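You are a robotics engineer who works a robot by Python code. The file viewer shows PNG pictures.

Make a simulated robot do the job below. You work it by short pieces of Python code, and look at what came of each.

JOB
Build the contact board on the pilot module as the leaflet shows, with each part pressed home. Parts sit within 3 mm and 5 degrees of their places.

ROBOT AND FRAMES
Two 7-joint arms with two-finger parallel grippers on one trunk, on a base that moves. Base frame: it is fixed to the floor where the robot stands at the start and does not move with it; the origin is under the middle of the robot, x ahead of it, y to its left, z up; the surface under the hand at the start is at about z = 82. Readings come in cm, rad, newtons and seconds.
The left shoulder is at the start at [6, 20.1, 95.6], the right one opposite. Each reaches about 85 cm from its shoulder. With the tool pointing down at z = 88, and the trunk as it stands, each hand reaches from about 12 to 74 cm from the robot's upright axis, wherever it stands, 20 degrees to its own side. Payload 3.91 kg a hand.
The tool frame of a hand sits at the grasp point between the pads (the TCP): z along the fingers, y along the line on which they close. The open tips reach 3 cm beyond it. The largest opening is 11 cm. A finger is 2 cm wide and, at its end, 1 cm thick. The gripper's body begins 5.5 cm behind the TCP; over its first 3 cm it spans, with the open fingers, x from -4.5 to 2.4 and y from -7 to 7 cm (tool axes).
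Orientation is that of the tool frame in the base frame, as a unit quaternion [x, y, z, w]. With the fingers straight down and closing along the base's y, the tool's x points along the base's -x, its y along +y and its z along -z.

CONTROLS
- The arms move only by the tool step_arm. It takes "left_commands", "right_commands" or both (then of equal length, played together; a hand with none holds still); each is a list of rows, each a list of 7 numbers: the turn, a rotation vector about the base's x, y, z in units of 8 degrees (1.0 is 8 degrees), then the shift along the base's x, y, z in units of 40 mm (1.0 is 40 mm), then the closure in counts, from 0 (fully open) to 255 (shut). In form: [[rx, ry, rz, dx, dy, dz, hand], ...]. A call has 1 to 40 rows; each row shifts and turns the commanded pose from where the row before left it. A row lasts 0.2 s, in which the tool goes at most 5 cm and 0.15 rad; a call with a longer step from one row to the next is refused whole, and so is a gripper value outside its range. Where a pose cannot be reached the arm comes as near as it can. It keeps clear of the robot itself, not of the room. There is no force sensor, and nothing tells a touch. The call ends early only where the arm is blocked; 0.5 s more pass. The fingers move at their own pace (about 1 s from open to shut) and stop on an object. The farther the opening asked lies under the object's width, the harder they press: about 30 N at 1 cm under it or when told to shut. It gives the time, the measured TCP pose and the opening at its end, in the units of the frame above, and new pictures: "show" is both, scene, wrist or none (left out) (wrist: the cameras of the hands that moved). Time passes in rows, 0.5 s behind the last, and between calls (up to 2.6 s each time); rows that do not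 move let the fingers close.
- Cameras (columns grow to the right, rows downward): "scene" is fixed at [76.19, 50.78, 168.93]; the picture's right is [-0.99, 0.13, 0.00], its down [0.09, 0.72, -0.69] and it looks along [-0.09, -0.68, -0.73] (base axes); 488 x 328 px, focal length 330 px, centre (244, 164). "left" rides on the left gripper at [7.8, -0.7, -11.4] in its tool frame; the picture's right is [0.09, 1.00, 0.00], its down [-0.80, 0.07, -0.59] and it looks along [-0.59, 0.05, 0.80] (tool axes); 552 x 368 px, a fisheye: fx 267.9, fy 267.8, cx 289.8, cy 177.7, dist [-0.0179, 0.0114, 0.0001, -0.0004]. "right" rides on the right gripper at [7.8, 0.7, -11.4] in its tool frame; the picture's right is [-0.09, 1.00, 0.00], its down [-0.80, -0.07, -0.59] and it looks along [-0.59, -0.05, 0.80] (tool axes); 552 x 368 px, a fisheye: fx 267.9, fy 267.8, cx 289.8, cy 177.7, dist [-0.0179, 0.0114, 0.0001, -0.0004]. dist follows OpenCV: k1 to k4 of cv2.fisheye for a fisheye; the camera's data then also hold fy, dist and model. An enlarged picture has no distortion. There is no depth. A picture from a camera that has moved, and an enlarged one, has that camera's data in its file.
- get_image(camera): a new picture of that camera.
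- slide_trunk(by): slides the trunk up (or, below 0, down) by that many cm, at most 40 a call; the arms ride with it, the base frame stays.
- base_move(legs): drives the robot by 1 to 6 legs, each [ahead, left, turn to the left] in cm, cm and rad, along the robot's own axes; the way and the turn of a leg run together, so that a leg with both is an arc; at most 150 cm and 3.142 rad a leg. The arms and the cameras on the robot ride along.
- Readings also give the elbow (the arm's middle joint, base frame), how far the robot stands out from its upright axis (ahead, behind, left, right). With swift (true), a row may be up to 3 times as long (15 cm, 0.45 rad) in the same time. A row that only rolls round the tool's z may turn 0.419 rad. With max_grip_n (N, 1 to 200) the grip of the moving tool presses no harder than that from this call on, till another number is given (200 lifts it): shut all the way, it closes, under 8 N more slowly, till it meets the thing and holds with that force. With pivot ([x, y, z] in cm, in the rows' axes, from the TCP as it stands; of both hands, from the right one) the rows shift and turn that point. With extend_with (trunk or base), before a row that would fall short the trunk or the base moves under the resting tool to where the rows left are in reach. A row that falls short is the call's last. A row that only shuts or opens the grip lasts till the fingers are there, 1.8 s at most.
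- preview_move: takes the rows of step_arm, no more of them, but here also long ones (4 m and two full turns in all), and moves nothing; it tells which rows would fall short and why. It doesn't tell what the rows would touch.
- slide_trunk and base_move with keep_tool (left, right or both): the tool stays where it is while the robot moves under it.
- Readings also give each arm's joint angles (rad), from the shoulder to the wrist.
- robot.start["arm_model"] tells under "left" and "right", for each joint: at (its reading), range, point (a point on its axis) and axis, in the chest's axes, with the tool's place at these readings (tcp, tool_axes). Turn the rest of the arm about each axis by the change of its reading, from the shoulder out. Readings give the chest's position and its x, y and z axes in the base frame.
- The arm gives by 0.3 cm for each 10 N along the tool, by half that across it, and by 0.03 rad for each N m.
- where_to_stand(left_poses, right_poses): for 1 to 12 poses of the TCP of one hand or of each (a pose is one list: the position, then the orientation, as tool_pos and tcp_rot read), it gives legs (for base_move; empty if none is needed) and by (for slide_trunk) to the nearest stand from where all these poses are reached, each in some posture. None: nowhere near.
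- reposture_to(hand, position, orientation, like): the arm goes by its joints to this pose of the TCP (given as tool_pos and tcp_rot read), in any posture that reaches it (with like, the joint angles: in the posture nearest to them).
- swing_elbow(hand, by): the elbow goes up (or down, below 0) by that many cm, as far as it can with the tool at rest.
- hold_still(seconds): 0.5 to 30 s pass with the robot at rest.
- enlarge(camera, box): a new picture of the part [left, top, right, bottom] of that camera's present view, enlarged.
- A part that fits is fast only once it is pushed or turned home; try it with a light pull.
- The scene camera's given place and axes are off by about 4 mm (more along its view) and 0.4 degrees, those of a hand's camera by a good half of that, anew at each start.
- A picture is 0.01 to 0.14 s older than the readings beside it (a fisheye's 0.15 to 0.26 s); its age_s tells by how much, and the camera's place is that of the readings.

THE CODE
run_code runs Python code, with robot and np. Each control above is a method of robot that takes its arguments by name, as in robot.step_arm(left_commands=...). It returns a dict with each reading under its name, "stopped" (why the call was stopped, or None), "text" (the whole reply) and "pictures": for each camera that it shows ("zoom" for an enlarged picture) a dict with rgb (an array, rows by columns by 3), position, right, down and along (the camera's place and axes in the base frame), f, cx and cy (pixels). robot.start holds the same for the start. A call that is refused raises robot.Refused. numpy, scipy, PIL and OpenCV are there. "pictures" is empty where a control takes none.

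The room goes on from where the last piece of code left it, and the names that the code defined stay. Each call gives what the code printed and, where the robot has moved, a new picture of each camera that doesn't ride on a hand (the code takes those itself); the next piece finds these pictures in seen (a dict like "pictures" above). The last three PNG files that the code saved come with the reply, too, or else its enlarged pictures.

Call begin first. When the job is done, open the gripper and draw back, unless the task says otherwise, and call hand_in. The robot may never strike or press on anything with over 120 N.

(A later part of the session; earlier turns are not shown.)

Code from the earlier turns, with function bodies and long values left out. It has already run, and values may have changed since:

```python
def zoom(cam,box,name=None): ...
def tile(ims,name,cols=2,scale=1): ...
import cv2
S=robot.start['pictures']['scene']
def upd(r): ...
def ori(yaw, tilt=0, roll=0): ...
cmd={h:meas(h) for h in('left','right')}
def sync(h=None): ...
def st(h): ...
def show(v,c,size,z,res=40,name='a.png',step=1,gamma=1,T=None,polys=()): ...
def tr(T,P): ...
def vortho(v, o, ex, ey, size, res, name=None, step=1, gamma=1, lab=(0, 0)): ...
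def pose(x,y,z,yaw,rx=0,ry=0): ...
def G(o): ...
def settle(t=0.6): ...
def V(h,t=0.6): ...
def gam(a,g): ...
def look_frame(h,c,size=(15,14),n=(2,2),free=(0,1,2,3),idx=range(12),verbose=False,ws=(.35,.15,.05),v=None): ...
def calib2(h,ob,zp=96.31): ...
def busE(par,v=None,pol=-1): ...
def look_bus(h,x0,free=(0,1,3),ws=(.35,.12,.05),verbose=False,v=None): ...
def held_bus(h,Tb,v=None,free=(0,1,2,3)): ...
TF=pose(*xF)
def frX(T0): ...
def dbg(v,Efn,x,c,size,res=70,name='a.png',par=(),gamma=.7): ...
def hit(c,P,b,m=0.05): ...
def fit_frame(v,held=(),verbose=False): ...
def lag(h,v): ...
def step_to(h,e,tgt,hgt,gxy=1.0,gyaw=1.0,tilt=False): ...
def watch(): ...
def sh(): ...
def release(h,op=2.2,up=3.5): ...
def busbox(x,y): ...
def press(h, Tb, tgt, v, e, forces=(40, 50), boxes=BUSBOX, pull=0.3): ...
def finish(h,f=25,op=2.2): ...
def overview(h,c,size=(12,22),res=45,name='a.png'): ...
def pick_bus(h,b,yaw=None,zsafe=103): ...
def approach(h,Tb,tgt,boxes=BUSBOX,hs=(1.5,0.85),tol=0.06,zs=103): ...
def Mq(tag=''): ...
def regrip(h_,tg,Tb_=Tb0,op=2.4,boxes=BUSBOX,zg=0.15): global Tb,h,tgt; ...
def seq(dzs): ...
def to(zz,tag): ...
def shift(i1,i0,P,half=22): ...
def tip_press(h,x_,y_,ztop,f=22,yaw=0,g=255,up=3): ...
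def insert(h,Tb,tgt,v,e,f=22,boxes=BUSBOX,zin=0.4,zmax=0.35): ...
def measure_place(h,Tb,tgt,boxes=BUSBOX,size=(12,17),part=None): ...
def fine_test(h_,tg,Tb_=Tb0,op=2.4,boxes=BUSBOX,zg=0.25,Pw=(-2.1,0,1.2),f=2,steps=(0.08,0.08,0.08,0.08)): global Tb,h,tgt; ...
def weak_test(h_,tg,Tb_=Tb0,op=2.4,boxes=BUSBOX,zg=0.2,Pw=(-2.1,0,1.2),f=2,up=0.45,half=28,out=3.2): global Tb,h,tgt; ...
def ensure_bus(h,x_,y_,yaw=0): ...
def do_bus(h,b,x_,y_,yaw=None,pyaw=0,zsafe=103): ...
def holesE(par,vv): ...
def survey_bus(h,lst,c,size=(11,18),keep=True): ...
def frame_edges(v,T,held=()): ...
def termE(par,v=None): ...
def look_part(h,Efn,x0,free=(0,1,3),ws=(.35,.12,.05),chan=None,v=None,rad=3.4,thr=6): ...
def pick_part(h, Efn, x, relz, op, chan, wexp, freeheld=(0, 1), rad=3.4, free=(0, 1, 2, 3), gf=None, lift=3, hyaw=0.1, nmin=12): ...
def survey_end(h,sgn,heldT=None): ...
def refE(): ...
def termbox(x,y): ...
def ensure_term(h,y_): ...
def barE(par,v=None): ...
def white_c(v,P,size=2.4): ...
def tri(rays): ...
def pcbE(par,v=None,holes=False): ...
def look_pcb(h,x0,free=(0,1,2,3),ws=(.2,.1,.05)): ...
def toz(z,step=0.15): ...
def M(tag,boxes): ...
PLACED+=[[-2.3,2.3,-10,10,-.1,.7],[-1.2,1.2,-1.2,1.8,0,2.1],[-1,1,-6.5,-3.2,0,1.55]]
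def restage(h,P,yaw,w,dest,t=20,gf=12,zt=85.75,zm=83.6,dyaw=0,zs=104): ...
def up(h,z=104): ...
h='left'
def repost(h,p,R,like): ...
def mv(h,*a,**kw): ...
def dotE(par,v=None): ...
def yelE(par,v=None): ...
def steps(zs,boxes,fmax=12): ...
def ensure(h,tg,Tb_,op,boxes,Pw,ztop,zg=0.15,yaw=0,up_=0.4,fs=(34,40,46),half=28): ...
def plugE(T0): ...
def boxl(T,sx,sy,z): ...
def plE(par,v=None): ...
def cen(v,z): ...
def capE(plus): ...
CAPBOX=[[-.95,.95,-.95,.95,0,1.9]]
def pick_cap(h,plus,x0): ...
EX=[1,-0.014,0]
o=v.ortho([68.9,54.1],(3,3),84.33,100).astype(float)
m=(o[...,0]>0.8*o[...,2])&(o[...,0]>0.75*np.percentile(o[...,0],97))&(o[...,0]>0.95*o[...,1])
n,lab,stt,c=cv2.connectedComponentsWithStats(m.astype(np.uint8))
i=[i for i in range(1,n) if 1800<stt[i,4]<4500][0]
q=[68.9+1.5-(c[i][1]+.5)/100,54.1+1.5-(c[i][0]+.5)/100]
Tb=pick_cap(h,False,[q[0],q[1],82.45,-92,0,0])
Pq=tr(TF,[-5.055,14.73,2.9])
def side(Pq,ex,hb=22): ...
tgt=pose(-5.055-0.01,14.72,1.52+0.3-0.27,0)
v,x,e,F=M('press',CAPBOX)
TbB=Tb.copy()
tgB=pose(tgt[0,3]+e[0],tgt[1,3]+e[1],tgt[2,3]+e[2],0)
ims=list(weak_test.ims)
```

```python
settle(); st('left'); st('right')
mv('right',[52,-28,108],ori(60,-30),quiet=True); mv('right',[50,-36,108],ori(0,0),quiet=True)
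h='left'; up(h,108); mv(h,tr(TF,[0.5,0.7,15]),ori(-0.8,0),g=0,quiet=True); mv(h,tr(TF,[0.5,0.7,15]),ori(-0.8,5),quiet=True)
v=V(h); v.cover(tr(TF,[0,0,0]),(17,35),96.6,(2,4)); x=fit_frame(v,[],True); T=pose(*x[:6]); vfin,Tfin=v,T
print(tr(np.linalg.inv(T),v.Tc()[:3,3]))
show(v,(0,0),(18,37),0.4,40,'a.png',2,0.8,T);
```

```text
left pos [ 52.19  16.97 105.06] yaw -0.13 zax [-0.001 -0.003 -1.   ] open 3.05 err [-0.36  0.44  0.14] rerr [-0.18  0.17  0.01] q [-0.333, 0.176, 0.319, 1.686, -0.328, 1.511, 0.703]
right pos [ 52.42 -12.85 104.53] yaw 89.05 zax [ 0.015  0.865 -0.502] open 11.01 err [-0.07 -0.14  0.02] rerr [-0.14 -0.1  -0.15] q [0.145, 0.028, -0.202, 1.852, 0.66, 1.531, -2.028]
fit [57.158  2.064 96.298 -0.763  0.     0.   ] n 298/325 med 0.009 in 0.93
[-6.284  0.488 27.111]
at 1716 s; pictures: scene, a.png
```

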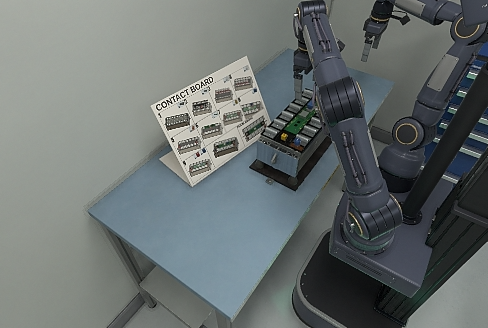

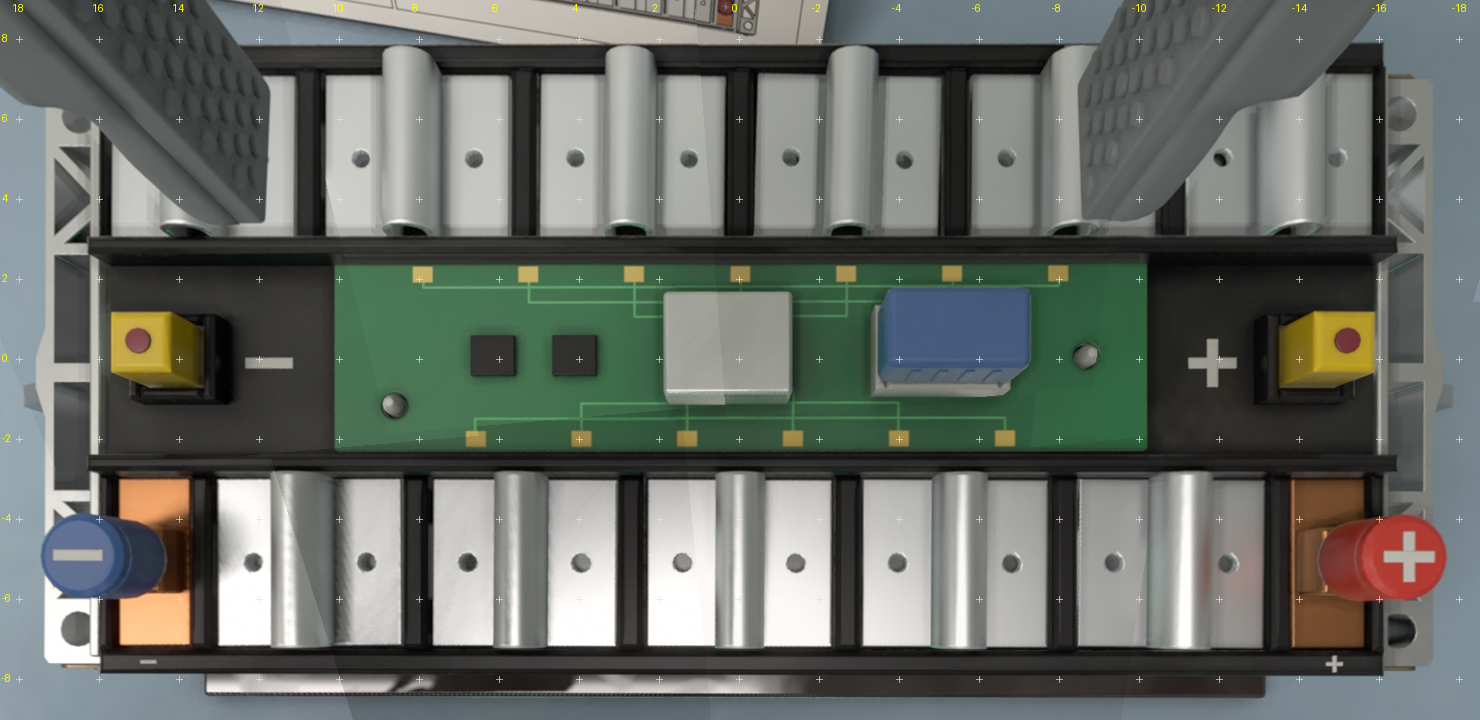

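```python
mv(h,tr(TF,[0,0.7,10]),ori(-0.8,0),g=G(2.4),quiet=True)
ensure_bus('left',5.08,8.1); up(h,105.5)
ensure_bus('left',-5.07,0); up(h,107)
gs=[]
for s in(1,-1):
    hh='left' if s>0 else 'right'
    if s<0:
        mv('left',[52,20,108],ori(0,0),quiet=True); mv('left',[54,45,107],quiet=True)
    mv(hh,tr(TF,[-6,12.5*s,10.5]),ori(-0.8,0),g=0,quiet=True); mv(hh,tr(TF,[-5,11.5*s,8.5]),ori(-0.8,-35),quiet=True)
    v=V(hh); v.zat(tr(TF,[0,14.1*s,1]),22); print(tr(np.linalg.inv(TF),v.Tc()[:3,3]))
    gs.append(vortho(v,tr(TF,[-0.7,14.1*s,1.0]),[-0.014,-1,0],[0,0,1],(4,4),140,None,0.5,0.65,(1,0)))
    mv(hh,tr(TF,[-6,12.5*s,11]),ori(-0.8,0),quiet=True)
tile(gs,'a.png',2)
```

```text
weak test [5.1 8.1] open 1.12 rise 0.48 shift [0. 0. 1.] pred -0.162 -> LOOSE?
tip press (5.08, 8.1) e [ 0.104 -0.016 -0.045] F 38
weak test [5.1 8.1] open 1.19 rise 0.46 shift [-0.188 -0.007  1.   ] pred -0.187 -> FAST
weak test [-5.1  0. ] open 1.15 rise 0.42 shift [-0.155 -0.007  1.   ] pred -0.149 -> FAST
[-18.065  11.399  13.741]
[-17.548 -11.139  13.59 ]
at 1790 s; pictures: scene, a.png
```

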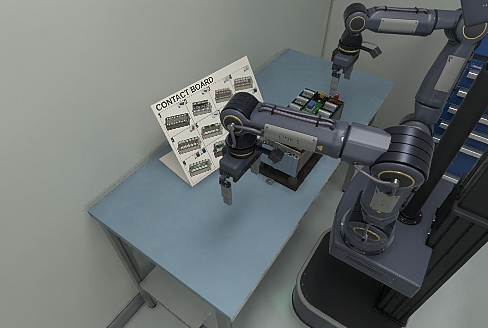

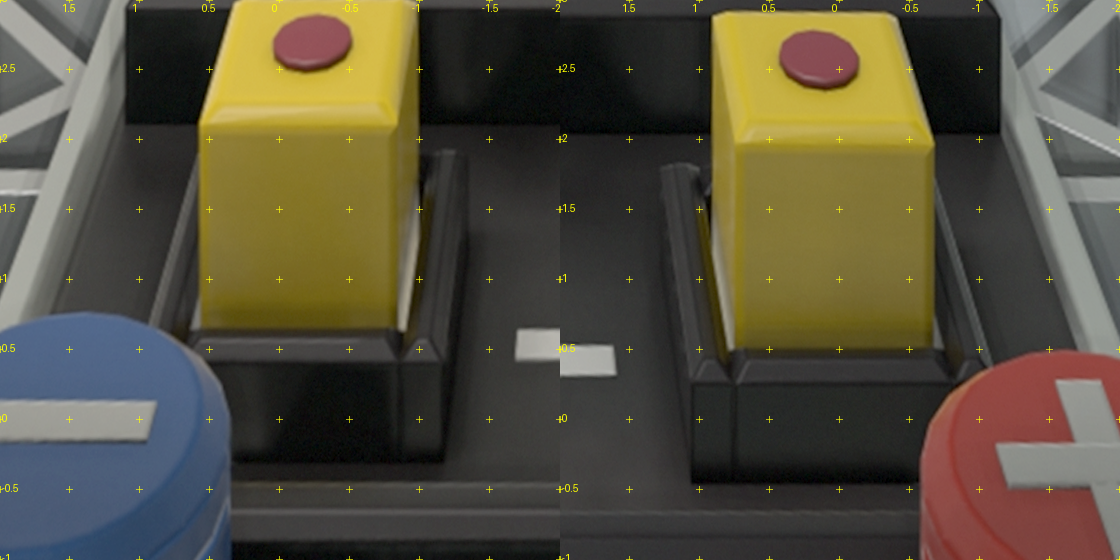

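```python
mv('right',[50,-22,108],ori(0,0),quiet=True); mv('right',[46,-34,108],g=0,quiet=True)
mv('left',[55,22,109],ori(-0.8),g=0,quiet=True); mv('left',tr(TF,[4,7.5,10.5]),quiet=True)
survey_bus('left',[(5.1,13.5),(5.1,8.1),(5.1,2.7),(5.1,-2.7)],(0.5,6),(15,22),keep=False)
mv('left',[54,22,109],ori(0),quiet=True); mv('left',[48,42,108],quiet=True)
r=upd(robot.base_move(legs=[[-14,0,0]])); sync(); st('left'); st('right')
vs=V('scene'); A0=np.asarray(S['rgb']).astype(np.float32); A1=vs.full.rgb.astype(np.float32)
for n,(x0,y0,x1,y1) in dict(leaflet=(160,95,235,165),plate=(250,150,300,190)).items():
    a=cv2.cvtColor(A0,cv2.COLOR_RGB2GRAY)[y0:y1,x0:x1]; b=cv2.cvtColor(A1,cv2.COLOR_RGB2GRAY)[y0-5:y1+5,x0-5:x1+5]
    m=cv2.matchTemplate(b,a,cv2.TM_CCOEFF_NORMED); print(n,'shift px',np.array(np.unravel_index(m.argmax(),m.shape))-5,round(float(m.max()),3))
tile([zoom('scene',[245,80,355,190])['rgb'],zoom('scene',[250,115,320,162])['rgb']],'a.png',2,1.5)
```

```text
fit [57.102  2.132 96.293 -0.862  0.     0.   ] n 164/246 med 0.008 in 0.93
(5.1, 13.5) [-0.014 -0.001  0.    -0.124] [16.    16.     0.001  1.   ]
(5.1, 8.1) [-0.004  0.012  0.     0.059] [16.    16.     0.002  1.   ]
(5.1, 2.7) [-0.     0.002  0.    -0.417] [16.    16.     0.001  1.   ]
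(5.1, -2.7) [ 0.012 -0.018  0.    -1.247] [16.    16.     0.006  0.938]
left pos [ 33.8   42.43 108.4 ] yaw 0.02 zax [-0.007 -0.005 -1.   ] open 11.02 err [0. 0. 0.] rerr [0. 0. 0.] q [0.002, -0.178, -0.075, 1.646, -0.36, 1.648, -0.11]
right pos [ 31.95 -33.89 108.29] yaw 0.02 zax [ 0.001 -0.002 -1.   ] open 11.01 err [0. 0. 0.] rerr [0. 0. 0.] q [0.248, -0.192, -0.093, 1.587, -0.351, 1.62, -0.375]
leaflet shift px [0 0] 1.0
plate shift px [0 0] 0.966
at 1805 s; pictures: scene, a.png
```

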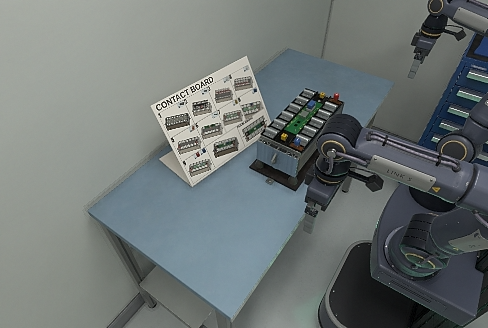

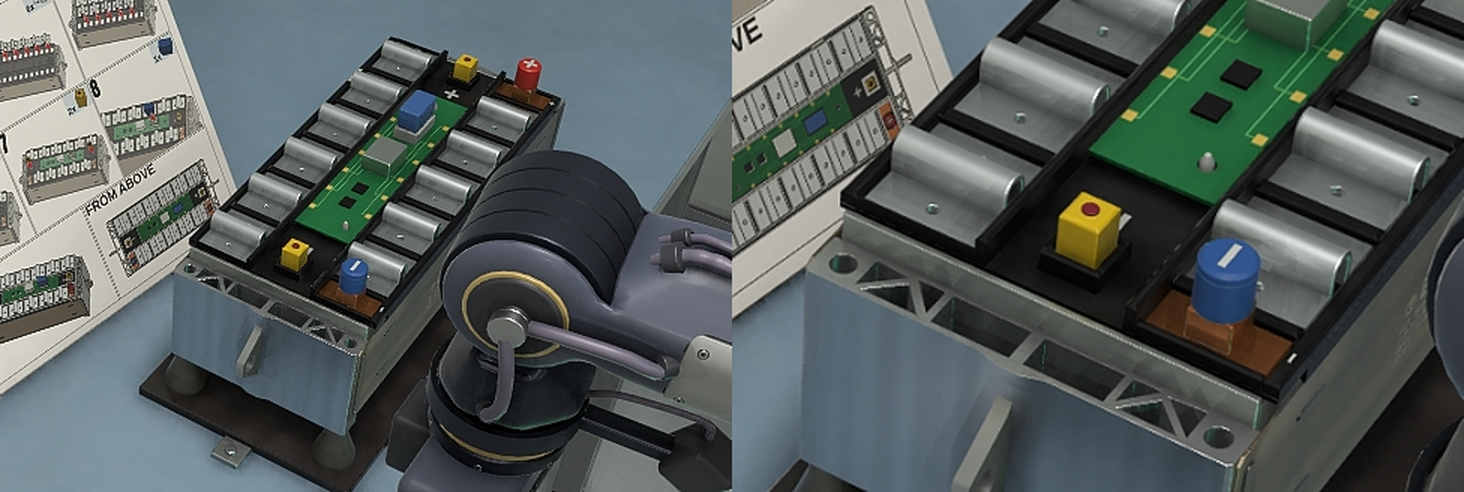

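Request:
hand_in()

```text
Handed in.
```

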